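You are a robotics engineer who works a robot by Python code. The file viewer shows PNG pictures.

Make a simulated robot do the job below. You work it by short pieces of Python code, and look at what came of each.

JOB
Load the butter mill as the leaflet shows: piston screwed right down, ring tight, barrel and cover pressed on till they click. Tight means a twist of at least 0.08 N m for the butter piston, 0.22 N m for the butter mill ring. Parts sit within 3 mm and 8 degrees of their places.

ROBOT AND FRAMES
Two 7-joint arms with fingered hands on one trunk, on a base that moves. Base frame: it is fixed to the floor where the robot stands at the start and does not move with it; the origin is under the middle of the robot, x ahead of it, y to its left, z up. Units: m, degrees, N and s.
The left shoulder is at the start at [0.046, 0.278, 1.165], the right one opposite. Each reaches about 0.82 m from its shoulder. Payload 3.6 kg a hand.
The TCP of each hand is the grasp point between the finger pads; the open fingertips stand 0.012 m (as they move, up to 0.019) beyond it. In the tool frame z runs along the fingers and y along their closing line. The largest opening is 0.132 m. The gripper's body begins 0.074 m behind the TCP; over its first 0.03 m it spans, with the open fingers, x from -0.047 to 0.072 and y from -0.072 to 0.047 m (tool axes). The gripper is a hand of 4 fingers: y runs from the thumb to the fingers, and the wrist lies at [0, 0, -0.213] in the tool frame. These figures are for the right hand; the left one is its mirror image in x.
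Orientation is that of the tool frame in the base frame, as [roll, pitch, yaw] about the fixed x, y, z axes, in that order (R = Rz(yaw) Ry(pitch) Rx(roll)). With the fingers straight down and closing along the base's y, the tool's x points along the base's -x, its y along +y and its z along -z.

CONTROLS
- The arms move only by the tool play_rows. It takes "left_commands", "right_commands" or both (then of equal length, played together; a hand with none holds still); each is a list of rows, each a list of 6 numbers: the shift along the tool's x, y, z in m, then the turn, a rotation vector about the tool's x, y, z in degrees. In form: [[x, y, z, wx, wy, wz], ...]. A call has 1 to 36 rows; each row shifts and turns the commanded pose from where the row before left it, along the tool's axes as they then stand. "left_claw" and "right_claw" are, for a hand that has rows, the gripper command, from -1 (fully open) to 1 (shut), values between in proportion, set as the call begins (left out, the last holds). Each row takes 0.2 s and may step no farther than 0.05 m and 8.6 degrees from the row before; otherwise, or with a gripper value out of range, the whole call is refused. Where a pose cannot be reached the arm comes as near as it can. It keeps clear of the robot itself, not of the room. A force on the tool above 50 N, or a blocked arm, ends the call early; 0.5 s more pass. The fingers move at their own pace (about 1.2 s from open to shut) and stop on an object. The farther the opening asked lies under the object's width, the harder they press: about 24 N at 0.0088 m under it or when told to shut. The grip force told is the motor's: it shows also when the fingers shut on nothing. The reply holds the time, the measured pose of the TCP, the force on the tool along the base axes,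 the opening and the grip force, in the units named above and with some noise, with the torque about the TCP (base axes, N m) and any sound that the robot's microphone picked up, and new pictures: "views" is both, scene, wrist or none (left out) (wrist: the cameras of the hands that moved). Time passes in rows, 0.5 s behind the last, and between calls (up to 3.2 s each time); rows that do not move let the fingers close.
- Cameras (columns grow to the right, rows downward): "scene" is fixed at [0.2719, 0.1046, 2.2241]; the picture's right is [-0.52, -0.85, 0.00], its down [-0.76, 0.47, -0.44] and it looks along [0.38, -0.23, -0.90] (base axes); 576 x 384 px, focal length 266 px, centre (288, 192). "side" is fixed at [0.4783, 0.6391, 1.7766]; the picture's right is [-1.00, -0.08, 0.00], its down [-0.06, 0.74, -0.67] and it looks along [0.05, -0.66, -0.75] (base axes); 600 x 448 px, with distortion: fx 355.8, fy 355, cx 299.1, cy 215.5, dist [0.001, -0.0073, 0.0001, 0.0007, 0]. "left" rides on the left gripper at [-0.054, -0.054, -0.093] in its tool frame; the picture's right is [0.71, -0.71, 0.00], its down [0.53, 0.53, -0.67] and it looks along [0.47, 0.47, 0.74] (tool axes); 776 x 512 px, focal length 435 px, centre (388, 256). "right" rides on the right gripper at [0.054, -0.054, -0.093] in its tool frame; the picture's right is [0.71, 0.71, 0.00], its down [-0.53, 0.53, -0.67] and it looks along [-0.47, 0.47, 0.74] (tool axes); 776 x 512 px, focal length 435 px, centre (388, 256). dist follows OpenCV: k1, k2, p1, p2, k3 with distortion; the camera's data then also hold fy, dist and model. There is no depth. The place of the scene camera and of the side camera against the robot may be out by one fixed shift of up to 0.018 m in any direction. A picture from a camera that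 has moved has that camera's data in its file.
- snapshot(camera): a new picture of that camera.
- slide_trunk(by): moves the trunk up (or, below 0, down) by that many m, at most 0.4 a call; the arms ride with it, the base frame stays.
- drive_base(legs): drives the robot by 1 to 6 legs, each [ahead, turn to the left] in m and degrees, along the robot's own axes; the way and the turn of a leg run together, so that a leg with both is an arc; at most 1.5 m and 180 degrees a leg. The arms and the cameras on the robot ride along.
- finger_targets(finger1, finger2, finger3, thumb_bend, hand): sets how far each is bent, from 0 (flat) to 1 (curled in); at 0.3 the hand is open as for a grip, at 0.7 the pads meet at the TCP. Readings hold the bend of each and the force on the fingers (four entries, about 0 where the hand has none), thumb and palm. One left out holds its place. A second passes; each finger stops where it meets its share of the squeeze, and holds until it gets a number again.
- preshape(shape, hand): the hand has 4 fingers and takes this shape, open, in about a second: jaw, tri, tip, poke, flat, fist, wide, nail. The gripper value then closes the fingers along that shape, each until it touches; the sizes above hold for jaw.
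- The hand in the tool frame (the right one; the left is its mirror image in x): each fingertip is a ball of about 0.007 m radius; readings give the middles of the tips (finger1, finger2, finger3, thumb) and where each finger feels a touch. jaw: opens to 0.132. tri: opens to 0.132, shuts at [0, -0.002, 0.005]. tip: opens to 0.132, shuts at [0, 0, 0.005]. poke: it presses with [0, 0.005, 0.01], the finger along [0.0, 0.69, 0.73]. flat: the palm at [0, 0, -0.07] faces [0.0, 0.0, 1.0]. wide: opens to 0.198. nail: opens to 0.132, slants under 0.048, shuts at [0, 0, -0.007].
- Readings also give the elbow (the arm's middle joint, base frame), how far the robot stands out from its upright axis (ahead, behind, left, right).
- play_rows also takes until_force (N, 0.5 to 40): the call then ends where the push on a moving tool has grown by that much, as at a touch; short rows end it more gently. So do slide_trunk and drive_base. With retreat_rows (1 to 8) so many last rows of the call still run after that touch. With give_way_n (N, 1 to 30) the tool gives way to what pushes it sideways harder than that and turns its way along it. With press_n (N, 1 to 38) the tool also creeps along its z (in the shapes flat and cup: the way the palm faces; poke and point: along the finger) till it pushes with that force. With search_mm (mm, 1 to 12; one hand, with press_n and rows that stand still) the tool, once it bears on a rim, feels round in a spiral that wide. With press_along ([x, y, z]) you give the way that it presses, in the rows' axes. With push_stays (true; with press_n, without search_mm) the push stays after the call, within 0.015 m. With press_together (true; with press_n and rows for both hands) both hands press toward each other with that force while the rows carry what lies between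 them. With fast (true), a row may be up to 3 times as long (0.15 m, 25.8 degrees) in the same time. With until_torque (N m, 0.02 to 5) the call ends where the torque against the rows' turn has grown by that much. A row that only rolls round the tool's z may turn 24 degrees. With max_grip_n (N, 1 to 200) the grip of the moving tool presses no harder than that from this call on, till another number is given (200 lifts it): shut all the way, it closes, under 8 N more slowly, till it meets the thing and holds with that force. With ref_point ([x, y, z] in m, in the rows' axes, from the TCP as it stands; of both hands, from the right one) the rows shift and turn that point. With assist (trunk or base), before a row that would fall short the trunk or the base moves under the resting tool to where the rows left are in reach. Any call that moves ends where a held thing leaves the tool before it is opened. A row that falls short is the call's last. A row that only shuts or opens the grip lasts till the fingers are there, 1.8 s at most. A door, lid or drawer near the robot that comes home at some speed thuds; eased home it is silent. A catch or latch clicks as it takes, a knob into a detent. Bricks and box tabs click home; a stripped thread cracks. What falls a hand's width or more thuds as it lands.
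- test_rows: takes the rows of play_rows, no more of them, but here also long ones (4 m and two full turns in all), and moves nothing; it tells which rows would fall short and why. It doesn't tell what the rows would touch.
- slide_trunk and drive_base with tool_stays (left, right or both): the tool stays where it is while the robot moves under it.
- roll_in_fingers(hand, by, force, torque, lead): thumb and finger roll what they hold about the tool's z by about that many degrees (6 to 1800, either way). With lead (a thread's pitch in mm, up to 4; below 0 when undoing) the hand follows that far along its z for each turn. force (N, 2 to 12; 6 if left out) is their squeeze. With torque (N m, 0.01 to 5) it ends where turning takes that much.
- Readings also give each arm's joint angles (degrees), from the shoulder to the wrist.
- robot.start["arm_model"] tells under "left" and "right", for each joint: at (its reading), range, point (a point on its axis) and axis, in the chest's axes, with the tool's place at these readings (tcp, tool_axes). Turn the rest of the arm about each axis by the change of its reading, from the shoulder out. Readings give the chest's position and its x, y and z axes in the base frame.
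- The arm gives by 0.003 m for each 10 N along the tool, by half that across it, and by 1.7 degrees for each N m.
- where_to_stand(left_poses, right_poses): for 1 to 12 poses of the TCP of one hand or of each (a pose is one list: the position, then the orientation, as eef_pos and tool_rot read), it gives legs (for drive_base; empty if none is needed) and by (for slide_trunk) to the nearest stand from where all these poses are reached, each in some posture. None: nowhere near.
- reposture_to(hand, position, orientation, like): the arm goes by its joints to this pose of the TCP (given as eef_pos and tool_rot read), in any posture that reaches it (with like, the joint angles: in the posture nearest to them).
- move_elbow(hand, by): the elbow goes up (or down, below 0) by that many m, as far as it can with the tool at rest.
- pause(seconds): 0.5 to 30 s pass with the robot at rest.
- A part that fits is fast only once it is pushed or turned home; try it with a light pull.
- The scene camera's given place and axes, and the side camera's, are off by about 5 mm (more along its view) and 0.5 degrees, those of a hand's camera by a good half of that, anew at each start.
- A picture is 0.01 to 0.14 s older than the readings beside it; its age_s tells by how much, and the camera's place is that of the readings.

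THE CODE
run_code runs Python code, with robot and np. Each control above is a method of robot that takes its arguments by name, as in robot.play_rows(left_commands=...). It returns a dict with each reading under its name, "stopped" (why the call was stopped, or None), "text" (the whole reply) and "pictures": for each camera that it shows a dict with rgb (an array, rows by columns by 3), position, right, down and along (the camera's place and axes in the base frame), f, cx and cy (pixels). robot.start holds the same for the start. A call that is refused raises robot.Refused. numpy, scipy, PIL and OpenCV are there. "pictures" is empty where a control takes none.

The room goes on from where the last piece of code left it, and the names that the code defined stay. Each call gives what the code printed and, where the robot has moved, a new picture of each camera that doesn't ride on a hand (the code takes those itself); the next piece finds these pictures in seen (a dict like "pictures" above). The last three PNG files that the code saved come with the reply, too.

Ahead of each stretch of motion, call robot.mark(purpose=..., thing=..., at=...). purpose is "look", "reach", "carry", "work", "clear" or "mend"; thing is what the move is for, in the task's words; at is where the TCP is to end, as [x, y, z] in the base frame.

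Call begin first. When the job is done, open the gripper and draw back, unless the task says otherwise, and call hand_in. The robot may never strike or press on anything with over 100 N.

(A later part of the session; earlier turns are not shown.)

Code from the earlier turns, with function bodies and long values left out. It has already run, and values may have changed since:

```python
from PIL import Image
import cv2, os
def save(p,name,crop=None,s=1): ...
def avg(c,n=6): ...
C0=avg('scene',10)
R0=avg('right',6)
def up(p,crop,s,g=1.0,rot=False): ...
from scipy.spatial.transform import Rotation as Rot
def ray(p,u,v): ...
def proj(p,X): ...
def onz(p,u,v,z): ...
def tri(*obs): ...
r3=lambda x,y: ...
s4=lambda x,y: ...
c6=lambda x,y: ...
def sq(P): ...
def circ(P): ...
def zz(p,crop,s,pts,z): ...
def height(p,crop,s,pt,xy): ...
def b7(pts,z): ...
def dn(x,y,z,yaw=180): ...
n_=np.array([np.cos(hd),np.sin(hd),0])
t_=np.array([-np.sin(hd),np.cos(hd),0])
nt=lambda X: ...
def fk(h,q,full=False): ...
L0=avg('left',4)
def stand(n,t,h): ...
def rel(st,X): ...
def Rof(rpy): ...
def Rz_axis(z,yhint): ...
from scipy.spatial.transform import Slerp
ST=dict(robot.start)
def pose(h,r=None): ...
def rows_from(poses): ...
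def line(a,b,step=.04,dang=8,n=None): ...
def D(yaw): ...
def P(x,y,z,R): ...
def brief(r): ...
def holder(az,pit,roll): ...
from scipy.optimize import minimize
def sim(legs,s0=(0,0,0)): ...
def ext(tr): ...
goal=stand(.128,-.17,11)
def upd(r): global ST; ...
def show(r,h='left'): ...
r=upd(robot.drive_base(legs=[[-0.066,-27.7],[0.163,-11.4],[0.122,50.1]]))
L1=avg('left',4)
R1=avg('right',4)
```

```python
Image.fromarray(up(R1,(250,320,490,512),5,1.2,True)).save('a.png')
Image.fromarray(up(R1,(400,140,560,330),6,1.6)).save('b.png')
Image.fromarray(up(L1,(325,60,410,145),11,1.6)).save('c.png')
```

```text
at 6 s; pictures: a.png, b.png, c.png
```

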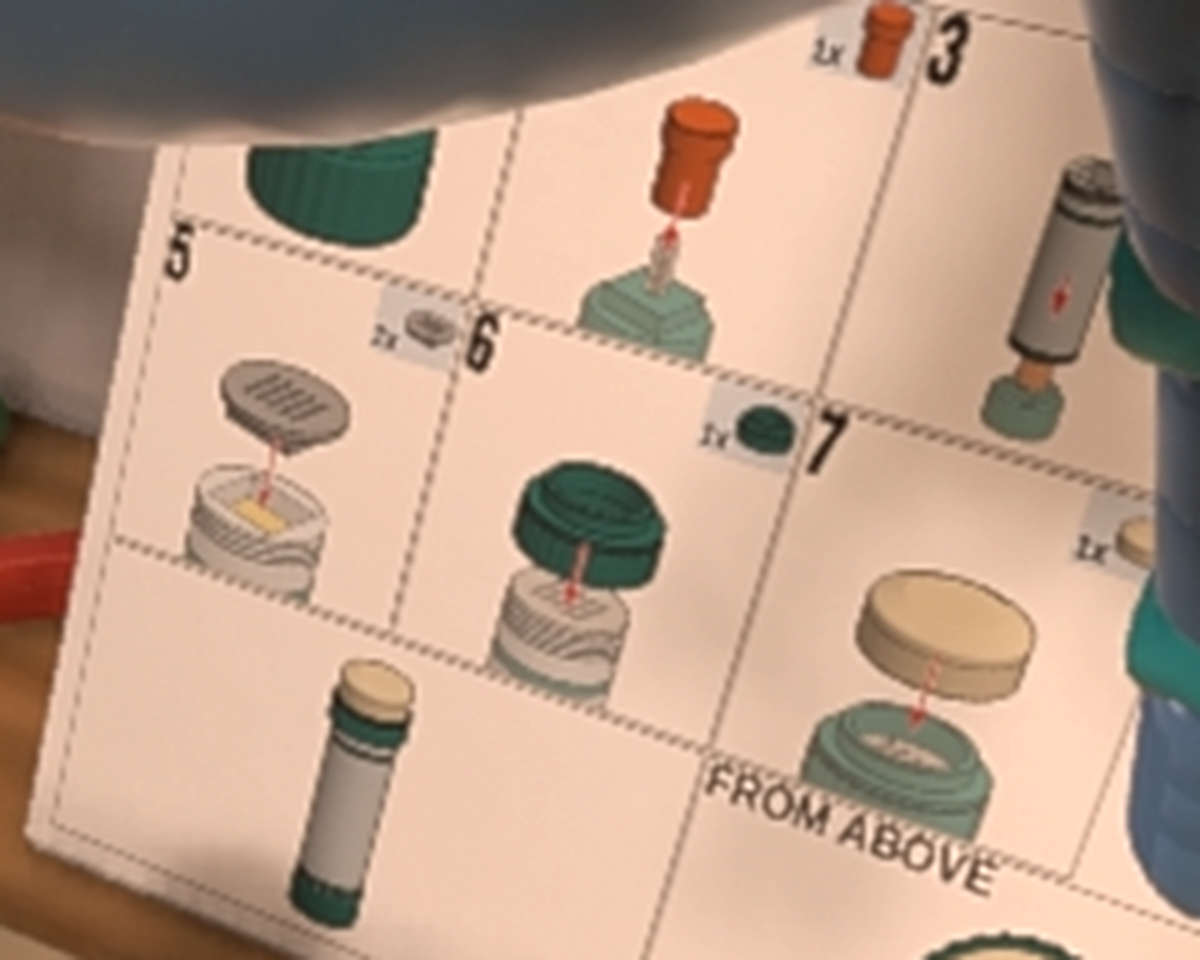

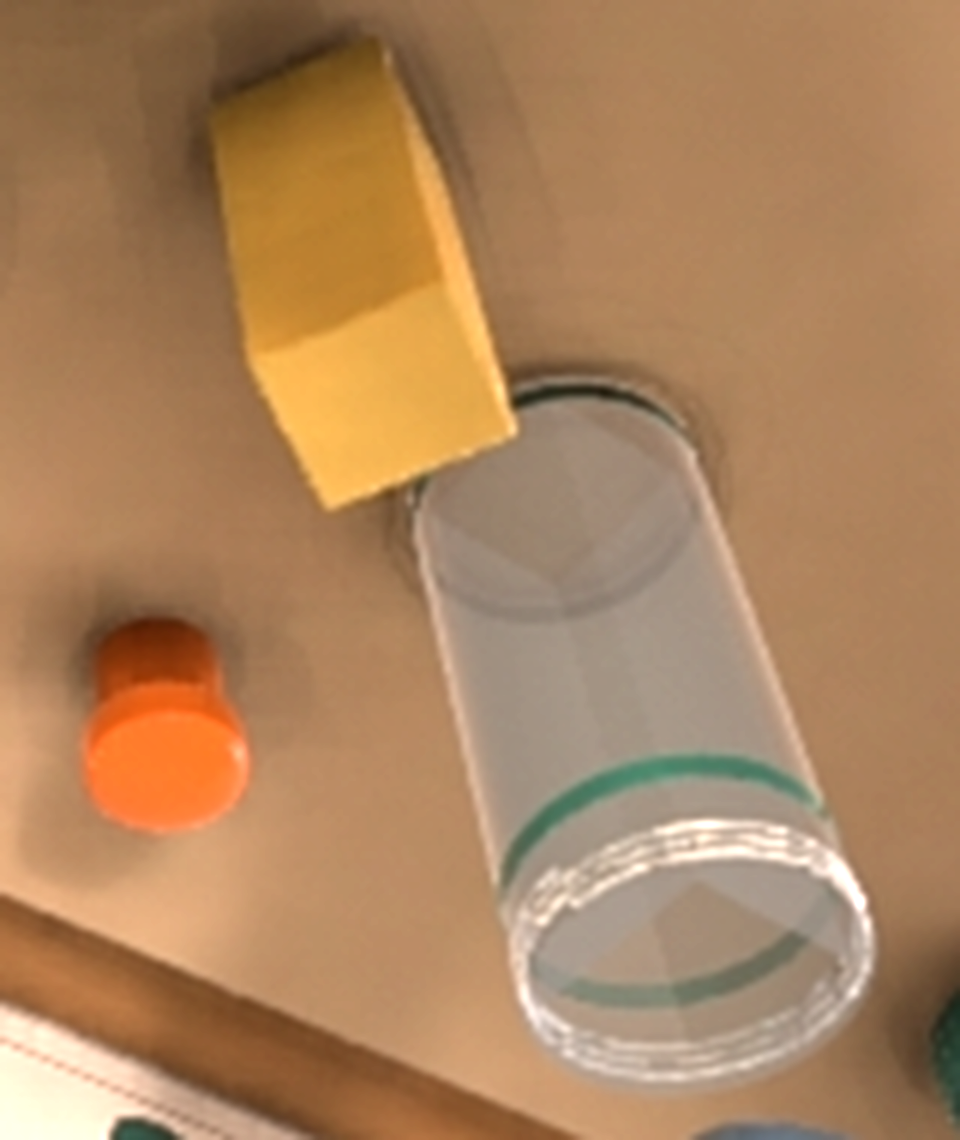

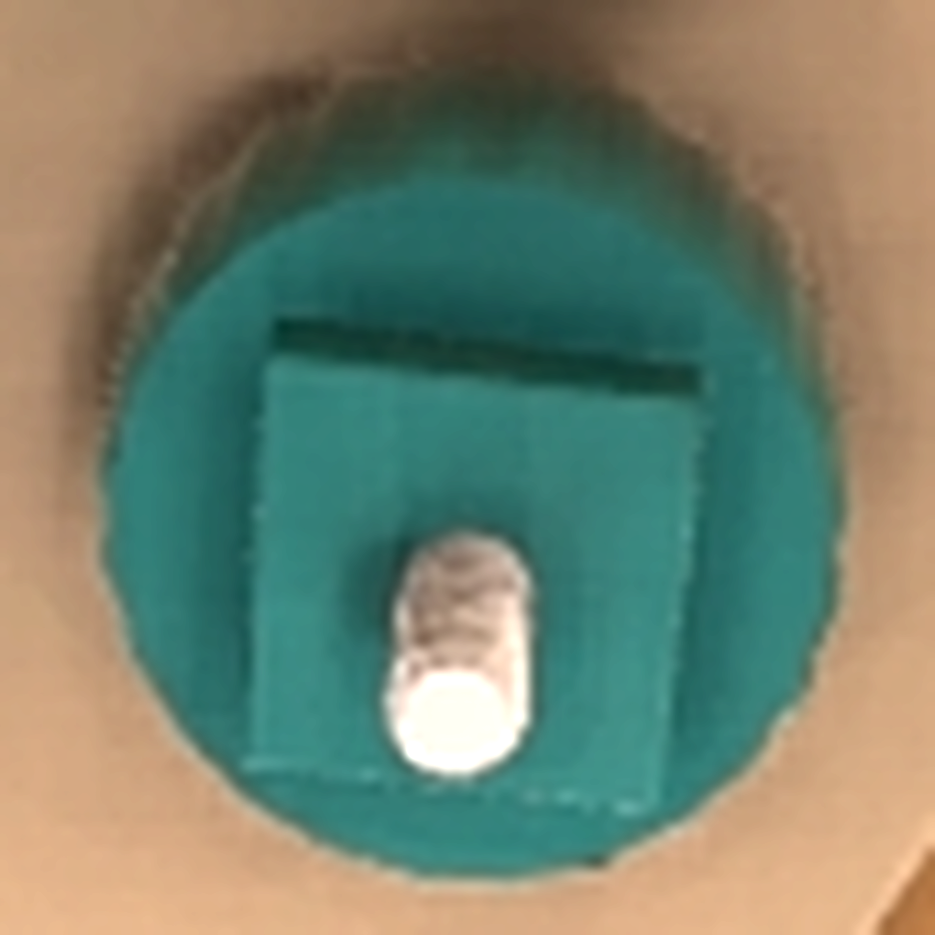

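```python
def avg(c,n=6):
    ps=[robot.snapshot(camera=c)['pictures'][c] for i in range(n)]
    p=dict(ps[-1]); p['rgb']=np.mean([q['rgb'].astype(float) for q in ps],0).round().astype(np.uint8)
    for k in('position','right','down','along'): p[k]=np.mean([q[k] for q in ps],0)
    p['sd']=np.std([q['position'] for q in ps],0)
    return p
L1=avg('left',6);R1=avg('right',6);print(L1['sd'],L1['position'],L1['along'])
q6=lambda x,y:(R1,400+x/6,140+y/6)
q7=lambda x,y:(R0,280+(910-x)/7,205+(1190-y)/7)
l11=lambda x,y:(L1,325+x/11,60+y/11)
r12=lambda x,y:(R0,515+x/12,200+y/12)
print('piston top',tri(q6(166,771),q7(607,397)))
print('butter corners',[tri(q6(*a),q7(*b)) for a,b in [((250,353),(860,712)),((440,283),(708,805)),((517,430),(565,683)),((328,510),(712,595))]])
print('butter foot',[tri(q6(*a),q7(*b)) for a,b in [((213,105),(790,1025)),((382,38),(648,1115))]])
print('disc',tri((R1,615/1.5,151/1.5),(R0,200+480/9,155+323/9)))
print('cover',tri((R1,536/1.5,267/1.5),(R0,200+329/9,155+901/9)))
print('matFR',tri((R1,371/1.5,336/1.5),s4(503,240)))
print('matNL',tri((R1,1158/1.5,299/1.5),(L1,565/1.5,277/1.5),(L0,552/1.6,41/1.6)), tri((L1,565/1.5,277/1.5),(L0,552/1.6,41/1.6)))
print('spindle',tri(l11(450,722),r12(595,738)))
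for z in (.883,.886,.889): print(sq(zz(L1,(325,60),11,[(268,358),(700,400),(655,805),(247,765)],z)))
print(circ(zz(L1,(325,60),11,[(105,520),(175,310),(460,178),(720,270),(843,520),(770,740),(480,880),(200,755)],.88)))
print(onz(*l11(450,722),.907))
for z in (.851,.855,.859): print('bore bot',sq(zz(R1,(400,140),6,[(440,512),(555,407),(677,478),(562,583)],z)))
for z in (.977,.981,.985): print('bore top',sq(zz(R1,(400,140),6,[(697,882),(838,962),(690,1050),(555,968)],z)))
print('barrel top',circ(zz(R1,(400,140),6,[(512,975),(590,880),(720,848),(830,878),(873,955),(800,1045),(680,1080),(560,1050)],.981)))
```

```text
[0. 0. 0.] [0.5674 0.1674 1.2364] [-0.5503  0.3822 -0.7424]
piston top (array([0.7364, 0.1538, 0.8889]), [np.float64(0.6), np.float64(0.6)])
butter corners [(array([0.6613, 0.0498, 0.9338]), [np.float64(0.0), np.float64(0.0)]), (array([0.6322, 0.0556, 0.932 ]), [np.float64(0.6), np.float64(0.6)]), (array([0.6346, 0.0848, 0.9345]), [np.float64(0.4), np.float64(0.4)]), (array([0.6659, 0.0816, 0.9341]), [np.float64(0.7), np.float64(0.7)])]
butter foot [(array([0.66  , 0.0481, 0.8618]), [np.float64(0.5), np.float64(0.5)]), (array([0.6306, 0.0545, 0.8594]), [np.float64(0.9), np.float64(0.9)])]
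disc (array([ 0.6481, -0.0181,  0.8667]), [np.float64(0.4), np.float64(0.4)])
cover (array([0.7364, 0.0174, 0.8714]), [np.float64(0.1), np.float64(0.1)])
matFR (array([ 0.8887, -0.0008,  0.8575]), [np.float64(2.9), np.float64(2.9)])
matNL (array([0.3738, 0.3174, 0.8529]), [np.float64(4.3), np.float64(2.2), np.float64(2.3)]) (array([0.3718, 0.3168, 0.854 ]), [np.float64(0.4), np.float64(0.4)])
spindle (array([0.4525, 0.2679, 0.9096]), [np.float64(3.0), np.float64(3.0)])
(array([0.4483, 0.2708, 0.883 ]), [np.float64(32.2), np.float64(32.7), np.float64(32.3), np.float64(32.4)], [np.float64(49.5), np.float64(48.9), np.float64(49.1), np.float64(48.8)])
(array([0.4494, 0.2699, 0.886 ]), [np.float64(32.0), np.float64(32.4), np.float64(32.0), np.float64(32.2)], [np.float64(49.5), np.float64(48.9), np.float64(49.1), np.float64(48.8)])
(array([0.4504, 0.2691, 0.889 ]), [np.float64(31.7), np.float64(32.1), np.float64(31.8), np.float64(31.9)], [np.float64(49.5), np.float64(48.9), np.float64(49.1), np.float64(48.8)])
(array([0.4498, 0.2692]), np.float64(56.2), array([ 0.2,  0.1, -0.4,  0.1,  0.3, -0.2, -0.1,  0. ]))
[0.449  0.2709 0.907 ]
bore bot (array([0.6511, 0.1676, 0.851 ]), [np.float64(31.5), np.float64(31.6), np.float64(32.2), np.float64(32.7)], [np.float64(18.6), np.float64(22.4), np.float64(20.5), np.float64(21.1)])
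bore bot (array([0.6503, 0.1644, 0.855 ]), [np.float64(31.2), np.float64(31.3), np.float64(31.9), np.float64(32.4)], [np.float64(18.6), np.float64(22.4), np.float64(20.5), np.float64(21.1)])
bore bot (array([0.6496, 0.1612, 0.859 ]), [np.float64(30.9), np.float64(31.0), np.float64(31.6), np.float64(32.0)], [np.float64(18.6), np.float64(22.4), np.float64(20.5), np.float64(21.1)])
bore top (array([0.6511, 0.1657, 0.977 ]), [np.float64(32.1), np.float64(29.1), np.float64(32.7), np.float64(27.4)], [np.float64(19.9), np.float64(12.7), np.float64(16.8), np.float64(11.2)])
bore top (array([0.65  , 0.1611, 0.981 ]), [np.float64(31.7), np.float64(28.7), np.float64(32.2), np.float64(27.0)], [np.float64(19.9), np.float64(12.7), np.float64(16.8), np.float64(11.2)])
bore top (array([0.6489, 0.1565, 0.985 ]), [np.float64(31.2), np.float64(28.3), np.float64(31.7), np.float64(26.6)], [np.float64(19.9), np.float64(12.7), np.float64(16.8), np.float64(11.2)])
barrel top (array([0.6506, 0.1613]), np.float64(55.2), array([ 0.8,  0.6, -0.4, -0.8,  0.5,  0.5, -0.1, -1.1]))
at 6 s; pictures: none, as the robot has not moved
```

```python
def smooth(ps,vmax=.04,amax=7.5,rad=.04,ease=True,nmin=1):
    """ps: list of (pos,Rot or yaw-unwrapped). rounded corners, eased; returns poses"""
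    pts=[np.array(p[0],float) for p in ps]
    dense=[];par=[]
    # polyline with rounded corners
    for i in range(len(pts)-1):
        for s in np.linspace(0,1,200,endpoint=False): par.append(i+s)
    par=np.array(par+[len(pts)-1.]); seg=[np.linalg.norm(pts[i+1]-pts[i])+1e-9 for i in range(len(pts)-1)]
    X=np.array([[np.interp(s,range(len(pts)),[p[k] for p in pts]) for k in range(3)] for s in par])
    for i in range(1,len(pts)-1):
        r_=rad[i-1] if hasattr(rad,'__len__') else rad
        a=min(r_/seg[i-1],.5);b=min(r_/seg[i],.5)
        A=pts[i]+(pts[i-1]-pts[i])*a;B=pts[i]+(pts[i+1]-pts[i])*b
        m=(par>=i-a)&(par<=i+b); u=np.where(par[m]<i,.5*(par[m]-i+a)/max(a,1e-9),.5+.5*(par[m]-i)/max(b,1e-9))[:,None]
        X[m]=(1-u)**2*A+2*u*(1-u)*pts[i]+u**2*B
    Rs=Slerp(range(len(ps)),Rot.concatenate([p[1] for p in ps]))(par)
    c=np.maximum(np.linalg.norm(np.diff(X,axis=0),axis=1)/vmax,np.degrees((Rs[:-1].inv()*Rs[1:]).magnitude())/amax)+1e-9
    c=np.r_[0,np.cumsum(c)];T=c[-1]
    n=max(nmin,int(np.ceil(T+(1.6 if ease and T>1 else 0))))
    w=np.ones(n)
    if ease and n>=4: w[0]=.5;w[-1]=.3;w[-2]=.7
    u=np.cumsum(w)/w.sum()*T;u[-1]=T
    out=[]
    sl=Slerp(par,Rs)
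    for x in u:
        s=np.interp(x,c,par); out.append((np.array([np.interp(s,par,X[:,k]) for k in range(3)]),sl(s)))
    return out
def claw(w): return float(np.clip(1-2*w/.132,-1,1))
def go(h,wps,test=False,extra=0,vmax=.04,amax=7.5,rad=.04,nmin=1,ease=True,start=None,**kw):
    a=start or pose(h); ps=[a]+smooth([a]+wps,vmax,amax,rad,ease,nmin); rows=rows_from(ps)+[[0.]*6]*extra
    if test:
        r=robot.test_rows(**{h+'_commands':rows}); print(len(rows),'rows:',brief(r)); return r
    if 'w' in kw: kw[h+'_claw']=claw(kw.pop('w'))
    return upd(robot.play_rows(**{h+'_commands':rows},**kw))
PI=np.array([.737,.154])
w1=[P(.71,.16,1.075,D(215)),P(*PI,1.05,D(220)),P(*PI,1.0,D(220))]
t=go('left',w1+[P(*PI,.89,D(220))],test=True)
if 'every row' in t['text']:
    robot.mark(purpose='reach',thing='butter piston',at=[*PI,.893])
    r=go('left',[P(*PI,1.06,D(220)),P(*PI,1.0,D(220))],w=.058,rad=.04);show(r)
    L2=avg('left',6);R2=avg('right',4);save(L2,'a.png',s=1.6);save(R2,'b.png',s=1.5)
```

```text
12 rows: every row is in reach
stopped: None
clock: 8.8
left_eef_pos: [0.7342, 0.1529, 1.0019]
left_tool_rot: [-180.0, -0.1, -139.9]
left_ft_force: [0.0, -0.1, 0.7]
left_ft_torque: [0.01, -0.01, -0.01]
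left_grip_width: 0.0575
left_gripper_force: 0.1
left_shape: jaw
left_bend: [0.52, 0.52, 0.52, 0.53]
left_finger forces: [0.0, 0.1, 0.1, 0.0, 0.1, 0.0]
left_fingertips: [[-0.0358, -0.0002, 0.0052], [-0.0001, 0.0364, 0.0053], [0.0362, 0.0003, 0.0045], [-0.0002, -0.0358, 0.0046]]
left_joint angles: [89.7, 38.9, -70.7, 64.4, -87.1, 94.2, -16.3]
left_elbow: [0.4766, 0.2844, 1.1926]
left joints allow a turn about the tool's z of: [150.0, -190.0]
robot x, y, heading: [0.2013, -0.1303, 10.3]
chest position: [0.2064, -0.1265, 1.1486]
at 9 s; pictures: scene, side, a.png, b.png
```

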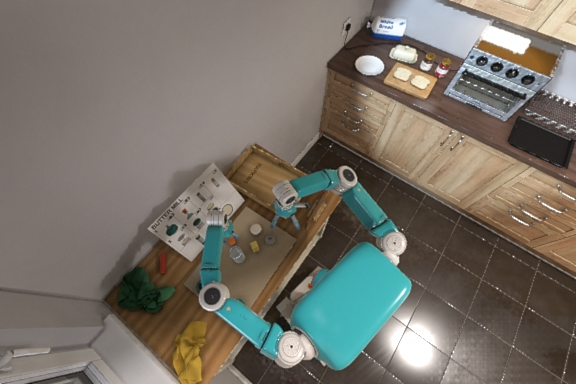

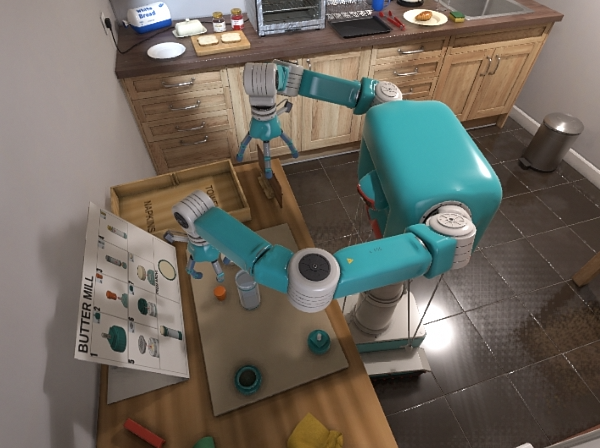

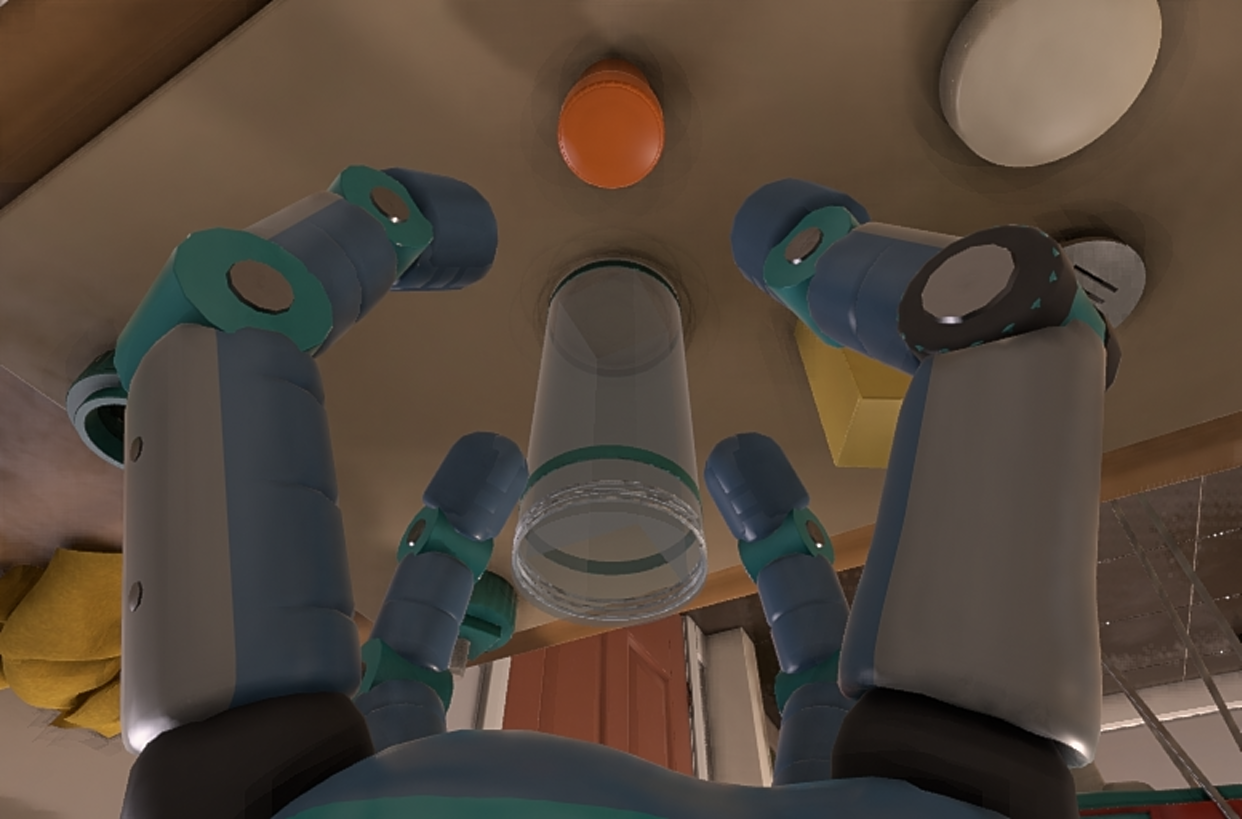

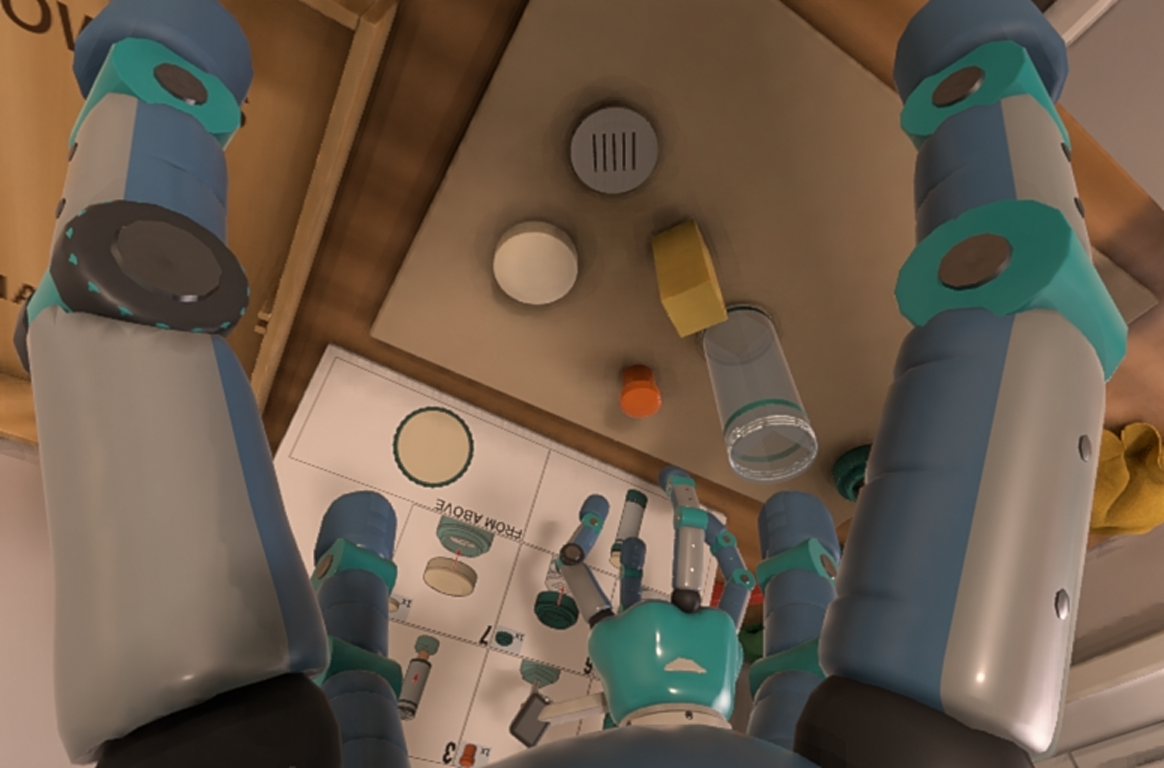

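```python
def tcp_of(p,h='left'):
    sx=-1 if h=='left' else 1
    a=np.radians(41.9)
    rt=np.array([1,sx*1,0])/np.sqrt(2); al=np.array([-sx*.4718,.4718,.7449]);al/=np.linalg.norm(al);dw=np.cross(al,rt)
    R=np.c_[p['right'],p['down'],p['along']]@np.c_[rt,dw,al].T
    R=Rot.from_matrix(R); return p['position']-R.apply([sx*.054,-.054,-.093]),R
for p in (L0,L1,L2):
    a=tcp_of(p);print(a[0],a[1].as_euler('xyz',degrees=True))
print(robot.snapshot(camera='left').keys())
def fkw(h,r=None):
    r=r or ST; X,M=fk(h,r[h+'_joint angles']);Cx=np.array(r['chest axes']).T
    return Cx@X+r['chest position']
print(fkw('left'))
Image.fromarray(up(L2,(335,25,430,130),10,1.6)).save('a.png')
Image.fromarray(up(L2,(305,145,460,400),5,2.0)).save('b.png')
```

```text
[0.3608 0.2786 1.1447] [-179.9953   -0.0341  179.952 ]
[0.5044 0.2112 1.1437] [ 179.9085   -0.2135 -169.8787]
[0.7325 0.1524 1.001 ] [ 179.9339   -0.0763 -139.7993]
dict_keys(['stopped', 'text', 'taken', 'pictures'])
[0.7333 0.1537 1.0036]
at 9 s; pictures: a.png, b.png
```

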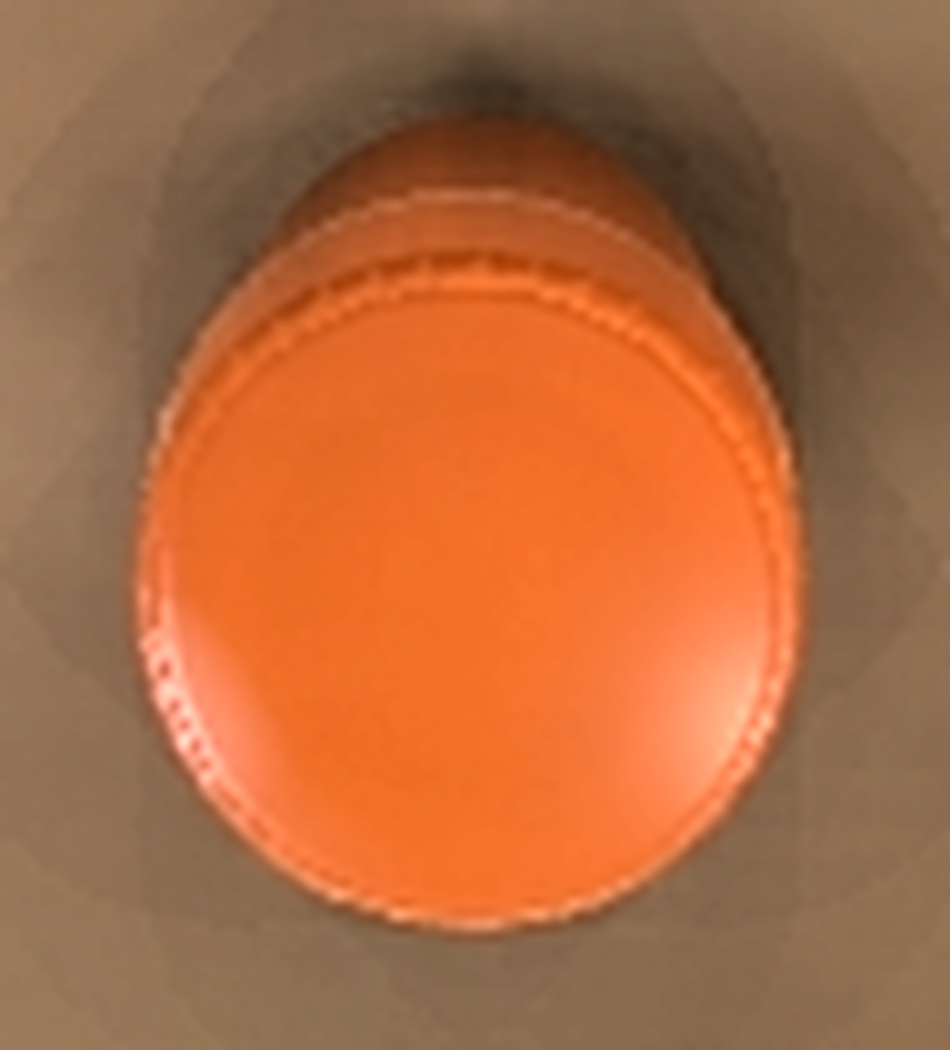

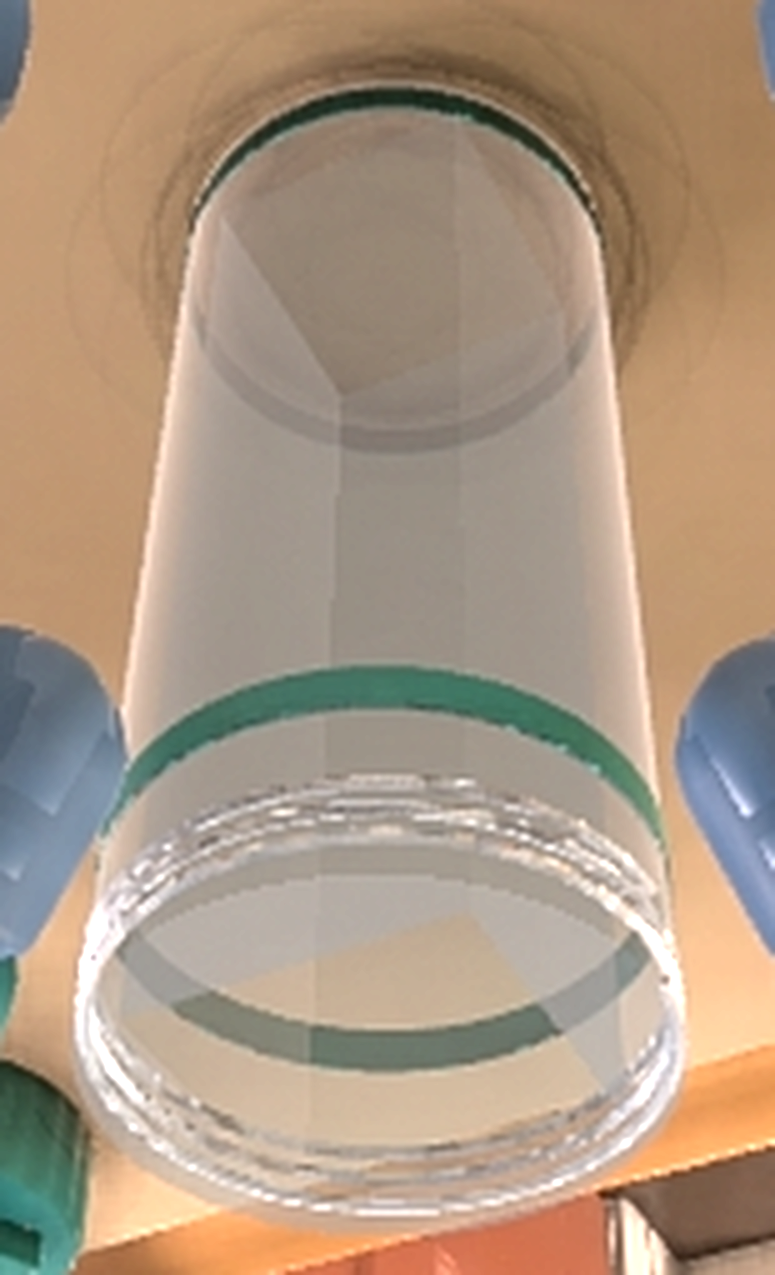

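```python
for p in (R0,R1,R2):
    a=tcp_of(p,'right');print(a[0],a[1].as_euler('xyz',degrees=True))
print(ST['right_eef_pos'],ST['right_tool_rot'])
g=lambda p:cv2.cvtColor(p['rgb'][60:230,300:480],cv2.COLOR_RGB2GRAY).astype(np.float32)
print('shift',cv2.phaseCorrelate(g(R1),g(R2)), proj(R2,[.648,-.018,.866])-proj(R1,[.648,-.018,.866]))
for z in (.886,.889,.892):
    print(z,circ(zz(L2,(335,25),10,[(137,590),(185,400),(300,290),(470,250),(660,300),(770,430),(805,590),(740,790),(600,905),(470,930),(300,880),(185,760)],z)))
print('low edge of head',[circ(zz(L2,(335,25),10,[(160,440),(230,290),(340,215),(470,190),(600,220),(720,315),(790,460)],z)) for z in (.88,.882)])
print('bottom',[circ(zz(L2,(335,25),10,[(290,235),(370,145),(480,112),(590,145),(680,235)],z)) for z in (.855,.858)])
l5=lambda x,y:(L2,305+x/5,145+y/5)
print('piston',tri((L2,335+471/10,25+578/10),q6(166,771),q7(607,397)))
for z in (.855,.858): print('bore bot',sq(zz(L2,(305,145),5,[(222,215),(460,135),(565,312),(342,398)],z)))
for z in (.978,.981,.984): print('bore top',sq(zz(L2,(305,145),5,[(120,1020),(472,912),(615,1095)],z)))
print('corner',tri(l5(342,398),q6(555,407)),tri(l5(460,135),q6(562,583)))
for z in (.978,.981,.984): print('barrel top',circ(zz(L2,(305,145),5,[(78,1020),(130,915),(250,858),(380,842),(520,862),(640,925),(685,1020),(600,1165),(380,1235),(170,1175)],z)))
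for z in (.855,.858): print('barrel bot',circ(zz(L2,(305,145),5,[(195,210),(270,120),(400,80),(520,115),(600,210)],z)))
```

```text
[ 0.4172 -0.0456  1.1673] [179.9985  -0.0347 179.9923]
[ 0.6169 -0.0986  1.1675] [ 179.9409   -0.0778 -170.0258]
[ 0.6165 -0.0984  1.1676] [ 179.9535   -0.0632 -169.9418]
[0.6162, -0.0978, 1.1677] [-180.0, -0.2, -169.8]
shift ((-0.40559212387771026, 0.0903961179477335), 0.9934404069994702) [-0.4603  0.0498]
0.886 (array([0.7314, 0.1553]), np.float64(32.0), array([-0.2,  0.1,  0.1, -0.1,  0.2,  0. , -0.2, -0.2,  0.1,  0.2,  0.1, -0.1]))
0.889 (array([0.7325, 0.1551]), np.float64(31.6), array([-0.2,  0.1,  0.1, -0.1,  0.2,  0. , -0.2, -0.2,  0.1,  0.2,  0.1, -0.1]))
0.892 (array([0.7336, 0.155 ]), np.float64(31.1), array([-0.2,  0.1,  0.1, -0.1,  0.2,  0. , -0.2, -0.2,  0.1,  0.2,  0.1, -0.1]))
low edge of head [(array([0.7325, 0.1552]), np.float64(31.1), array([-0.2,  0.2,  0. , -0. , -0.1, -0.1,  0.1])), (array([0.7332, 0.1552]), np.float64(30.8), array([-0.2,  0.2,  0. , -0. , -0.1, -0.1,  0.1]))]
bottom [(array([0.7329, 0.1547]), np.float64(23.2), array([-0. ,  0. ,  0.1, -0.1,  0.1])), (array([0.7338, 0.1546]), np.float64(22.9), array([-0. ,  0. ,  0.1, -0.1,  0.1]))]
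piston (array([0.7353, 0.1537, 0.8901]), [np.float64(1.7), np.float64(1.0), np.float64(1.2)])
bore bot (array([0.6457, 0.162 , 0.855 ]), [np.float64(32.9), np.float64(30.8), np.float64(33.6), np.float64(33.4)], [np.float64(16.4), np.float64(23.2), np.float64(20.9), np.float64(21.6)])
bore bot (array([0.6477, 0.1618, 0.858 ]), [np.float64(32.5), np.float64(30.4), np.float64(33.2), np.float64(33.0)], [np.float64(16.4), np.float64(23.2), np.float64(20.9), np.float64(21.6)])
bore top (array([0.651 , 0.1602, 0.978 ]), [np.float64(34.4), np.float64(29.9), np.float64(46.1)], [np.float64(21.2), np.float64(22.4), np.float64(70.7)])
bore top (array([0.6551, 0.1598, 0.981 ]), [np.float64(33.5), np.float64(29.1), np.float64(44.9)], [np.float64(21.2), np.float64(22.4), np.float64(70.7)])
bore top (array([0.6592, 0.1595, 0.984 ]), [np.float64(32.7), np.float64(28.4), np.float64(43.7)], [np.float64(21.2), np.float64(22.4), np.float64(70.7)])
corner (array([0.6357, 0.1608, 0.8535]), [np.float64(14.0), np.float64(14.0)]) (array([0.6631, 0.1599, 0.8699]), [np.float64(12.3), np.float64(12.3)])
barrel top (array([0.6449, 0.1629]), np.float64(57.3), array([-1.5,  0.1,  0.4,  0.5,  0.5,  0.2, -1. , -1.1,  1.9, -0.3]))
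barrel top (array([0.6491, 0.1625]), np.float64(55.8), array([-1.4,  0.1,  0.4,  0.5,  0.5,  0.2, -1. , -1. ,  1.8, -0.3]))
barrel top (array([0.6534, 0.1621]), np.float64(54.3), array([-1.4,  0.1,  0.4,  0.5,  0.5,  0.2, -1. , -1. ,  1.8, -0.3]))
barrel bot (array([0.6458, 0.1618]), np.float64(55.2), array([ 0.1, -0.3,  0.2, -0.1, -0. ]))
barrel bot (array([0.6479, 0.1616]), np.float64(54.5), array([ 0.1, -0.3,  0.2, -0.1, -0. ]))
at 9 s; pictures: none, as the robot has not moved
```

```python
LOG=[]
def cur(h='left'):
    p=robot.snapshot(camera=h)['pictures'][h]; return tcp_of(p,h)
def go(h,wps,test=False,extra=0,vmax=.04,amax=7.5,rad=.04,nmin=1,ease=True,start=None,**kw):
    a=start or cur(h); ps=[a]+smooth([a]+wps,vmax,amax,rad,ease,nmin); rows=rows_from(ps)+[[0.]*6]*extra
    if test:
        r=robot.test_rows(**{h+'_commands':rows}); print(len(rows),'rows:',brief(r)); return r
    if 'w' in kw: kw[h+'_claw']=claw(kw.pop('w'))
    r=upd(robot.play_rows(**{h+'_commands':rows},**kw)); c=cur(h)
    LOG.append((h,c,np.array(r[h+'_eef_pos'])))
    print('at',c[0],c[1].as_euler('xyz',degrees=True).round(2),'err mm',(1000*(c[0]-wps[-1][0])).round(1))
    return r
r=go('left',[P(.734,.1545,.96,D(220)),P(.734,.1545,.891,D(220))],vmax=.03);show(r)
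L3=avg('left',4);R3=avg('right',4);save(L3,'a.png',s=1.6);Image.fromarray(up(R3,(350,180,560,400),5,1.5)).save('b.png')
```

```text
at [0.7365 0.1546 0.8937] [ 179.88   -0.15 -139.92] err mm [2.5 0.1 2.7]
stopped: None
clock: 10.5
left_eef_pos: [0.7377, 0.1537, 0.8935]
left_tool_rot: [-180.0, -0.1, -139.9]
left_ft_force: [0.1, 0.7, 0.3]
left_ft_torque: [0.03, 0.0, 0.03]
left_grip_width: 0.0575
left_gripper_force: 0.1
left_shape: jaw
left_bend: [0.52, 0.52, 0.52, 0.53]
left_finger forces: [0.0, 0.0, 0.1, 0.0, 0.1, 0.0]
left_fingertips: [[-0.0358, -0.0002, 0.0052], [-0.0001, 0.0364, 0.0053], [0.0362, 0.0003, 0.0045], [-0.0002, -0.0358, 0.0046]]
left_joint angles: [80.8, 35.2, -74.3, 62.4, -92.2, 84.2, -17.4]
left_elbow: [0.4807, 0.2821, 1.1378]
left joints allow a turn about the tool's z of: [150.0, -190.0]
robot x, y, heading: [0.2013, -0.1302, 10.2]
chest position: [0.2064, -0.1265, 1.1486]
at 10 s; pictures: scene, side, a.png, b.png
```

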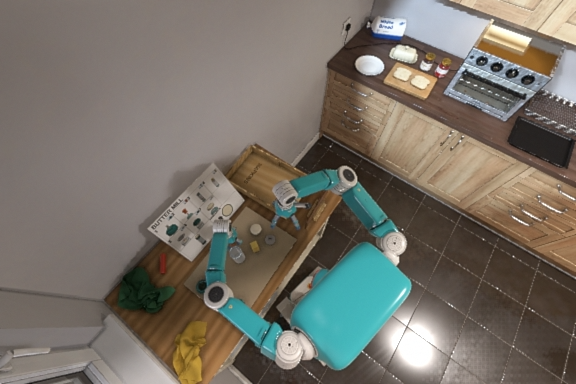

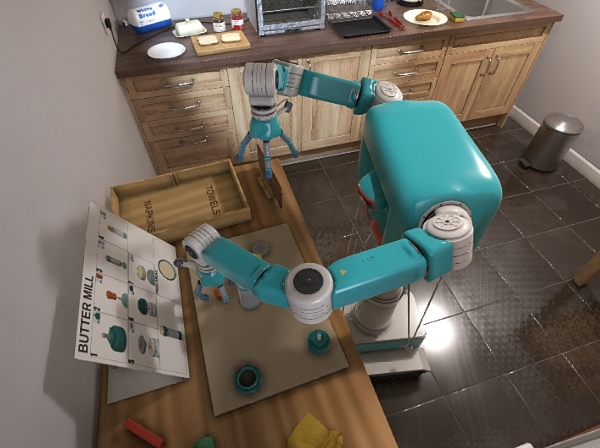

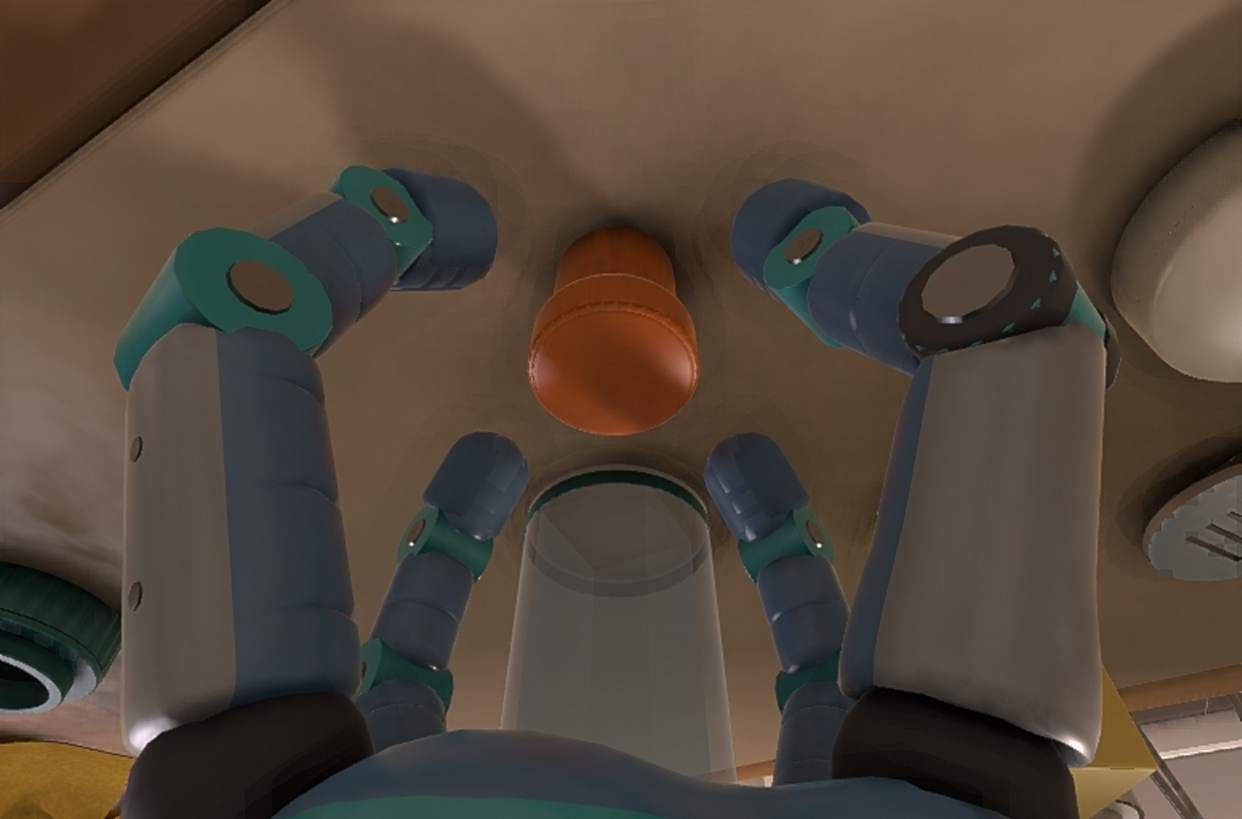

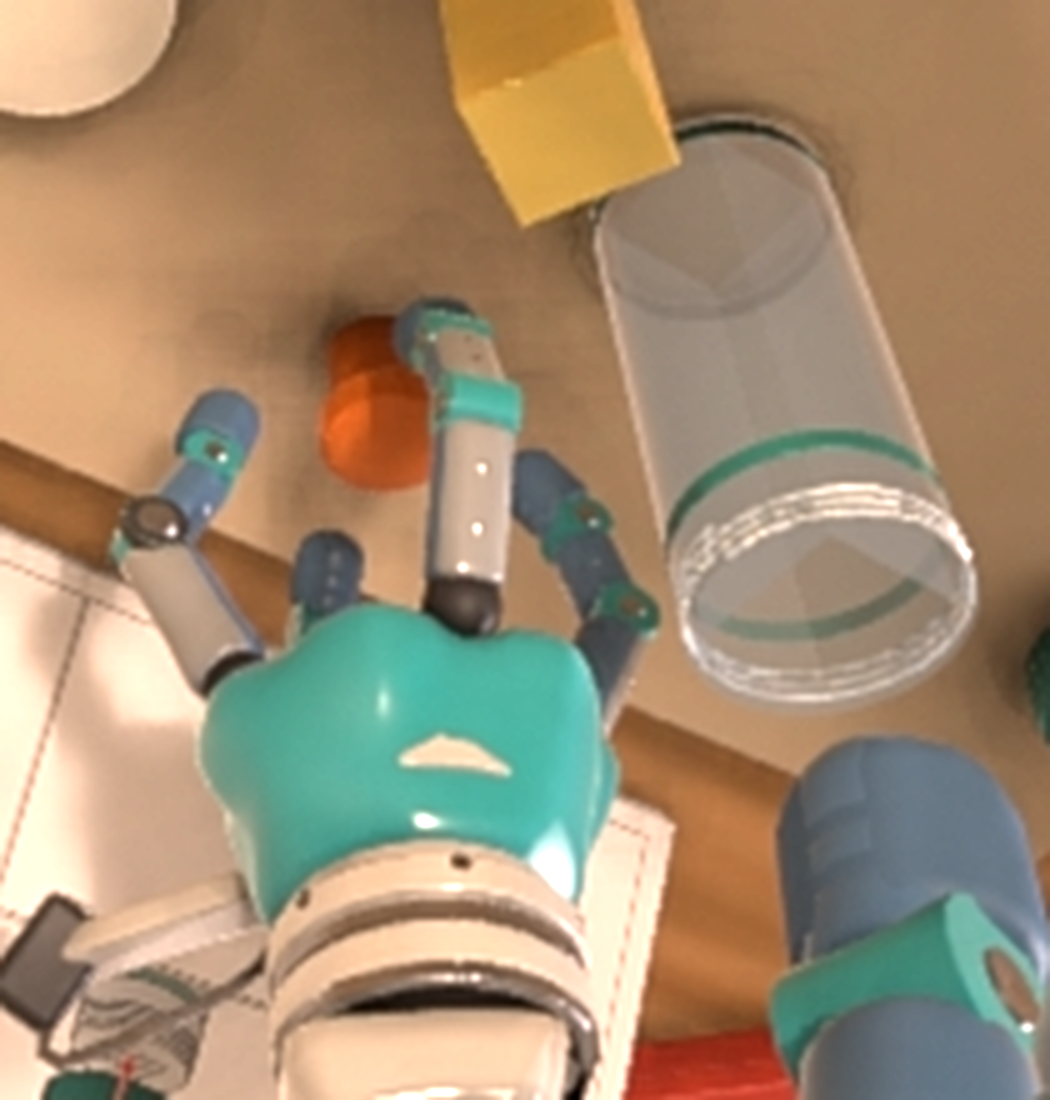

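```python
c=cur();print(c[0],c[1].as_euler('xyz',degrees=True))
L3=avg('left',4)
def edgefit(p,c0,r0,z,band=4,angs=None,score=None,n=72,plot=None):
    """refine horizontal circle by radial colour gradient search"""
    img=cv2.GaussianBlur(p['rgb'].astype(np.float32),(0,0),.6)
    angs=np.radians(angs) if angs is not None else np.linspace(0,2*np.pi,n,endpoint=False)
    out=[]
    for a in angs:
        rr=r0+np.linspace(-band,band,41)/1000
        X=np.c_[c0[0]+rr*np.cos(a),c0[1]+rr*np.sin(a),np.full(41,z)]
        uv=(proj(p,X)-.5).astype(np.float32)
        s=cv2.remap(img,uv[None,:,0],uv[None,:,1],cv2.INTER_LINEAR)[0]
        gr=np.linalg.norm(np.gradient(s,axis=0),axis=1); i=gr.argmax(); out.append(X[i])
    return np.array(out)
l16=lambda p,x,y:(p,x/1.6,y/1.6)
for z in (.886,.889,.892):
    a=circ([onz(*l16(L3,x,y),z) for x,y in [(528,368),(545,330),(575,308),(612,301),(655,310),(685,337),(698,370),(675,413),(615,435),(555,415)]])
    b=circ(zz(L2,(335,25),10,[(137,590),(185,400),(300,290),(470,250),(660,300),(770,430),(805,590),(740,790),(600,905),(470,930),(300,880),(185,760)],z))
    print(z,a[:2],b[:2])
Image.fromarray(up(L3,(310,125,460,290),6,1.8)).save('a.png')
```

```text
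[0.7365 0.1546 0.8937] [ 179.8834   -0.1481 -139.923 ]
0.886 (array([0.7318, 0.1565]), np.float64(31.4)) (array([0.7314, 0.1553]), np.float64(32.0))
0.889 (array([0.7342, 0.1563]), np.float64(30.4)) (array([0.7325, 0.1551]), np.float64(31.6))
0.892 (array([0.7366, 0.156 ]), np.float64(29.5)) (array([0.7336, 0.155 ]), np.float64(31.1))
at 10 s; pictures: a.png
```

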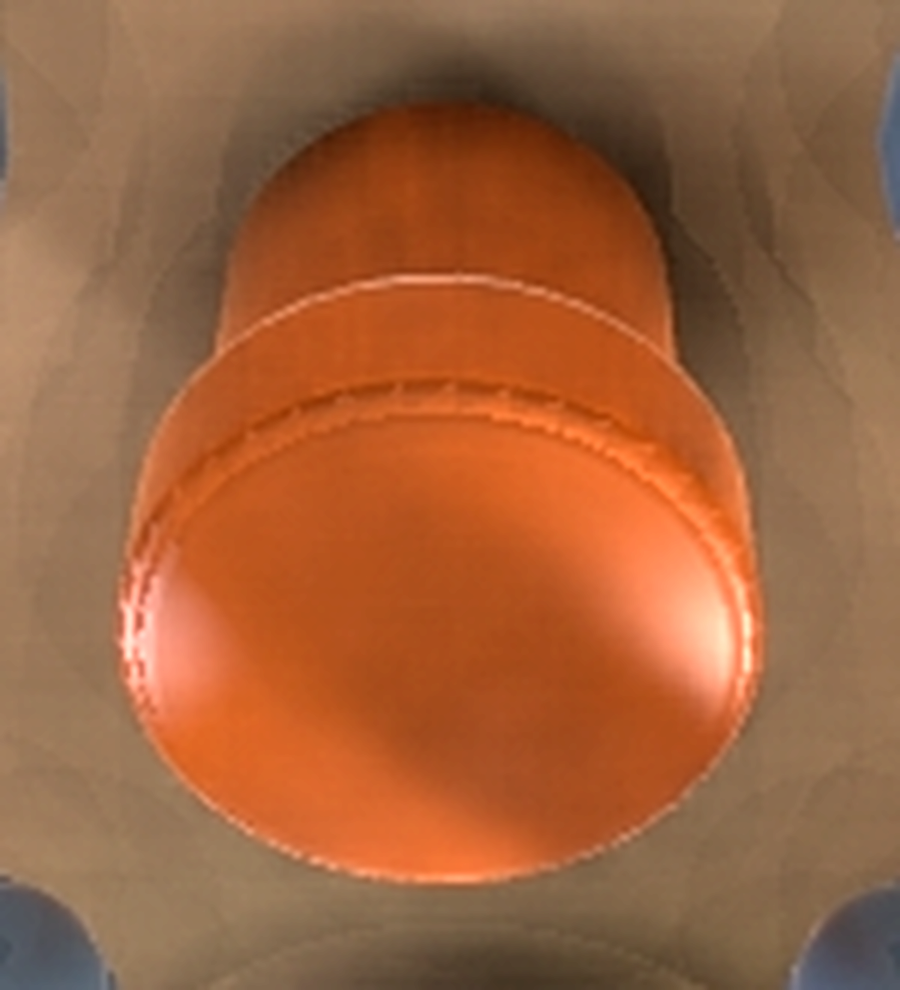

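```python
def tips_overlay(p,tips,crop,s,g=2.0,h='left'):
    T,R=tcp_of(p,h); img=np.ascontiguousarray(up(p,crop,s,g))
    for t in tips:
        X=T+R.apply(t); d=X-p['position'];D_=np.linalg.norm(d);d/=D_
        e1=np.cross(d,[0,1,0.3]);e1/=np.linalg.norm(e1);e2=np.cross(d,e1)
        for a in np.linspace(0,2*np.pi,48):
            uv=(proj(p,X+.007*(np.cos(a)*e1+np.sin(a)*e2))-crop[:2])*s
            cv2.circle(img,(int(uv[0]),int(uv[1])),1,(255,255,0),-1)
    return img
tp=[[-.036,0,.005],[0,.036,.005],[.036,0,.005],[0,-.036,.005]]
Image.fromarray(tips_overlay(L3,tp,(220,90,560,360),4)).save('a.png')
tp=[[-.073,0,.005],[0,.073,.005],[.073,0,.005],[0,-.073,.005]]
Image.fromarray(tips_overlay(L1,tp,(30,0,740,400),2,1.6)).save('b.png')
```

```text
at 10 s; pictures: a.png, b.png
```

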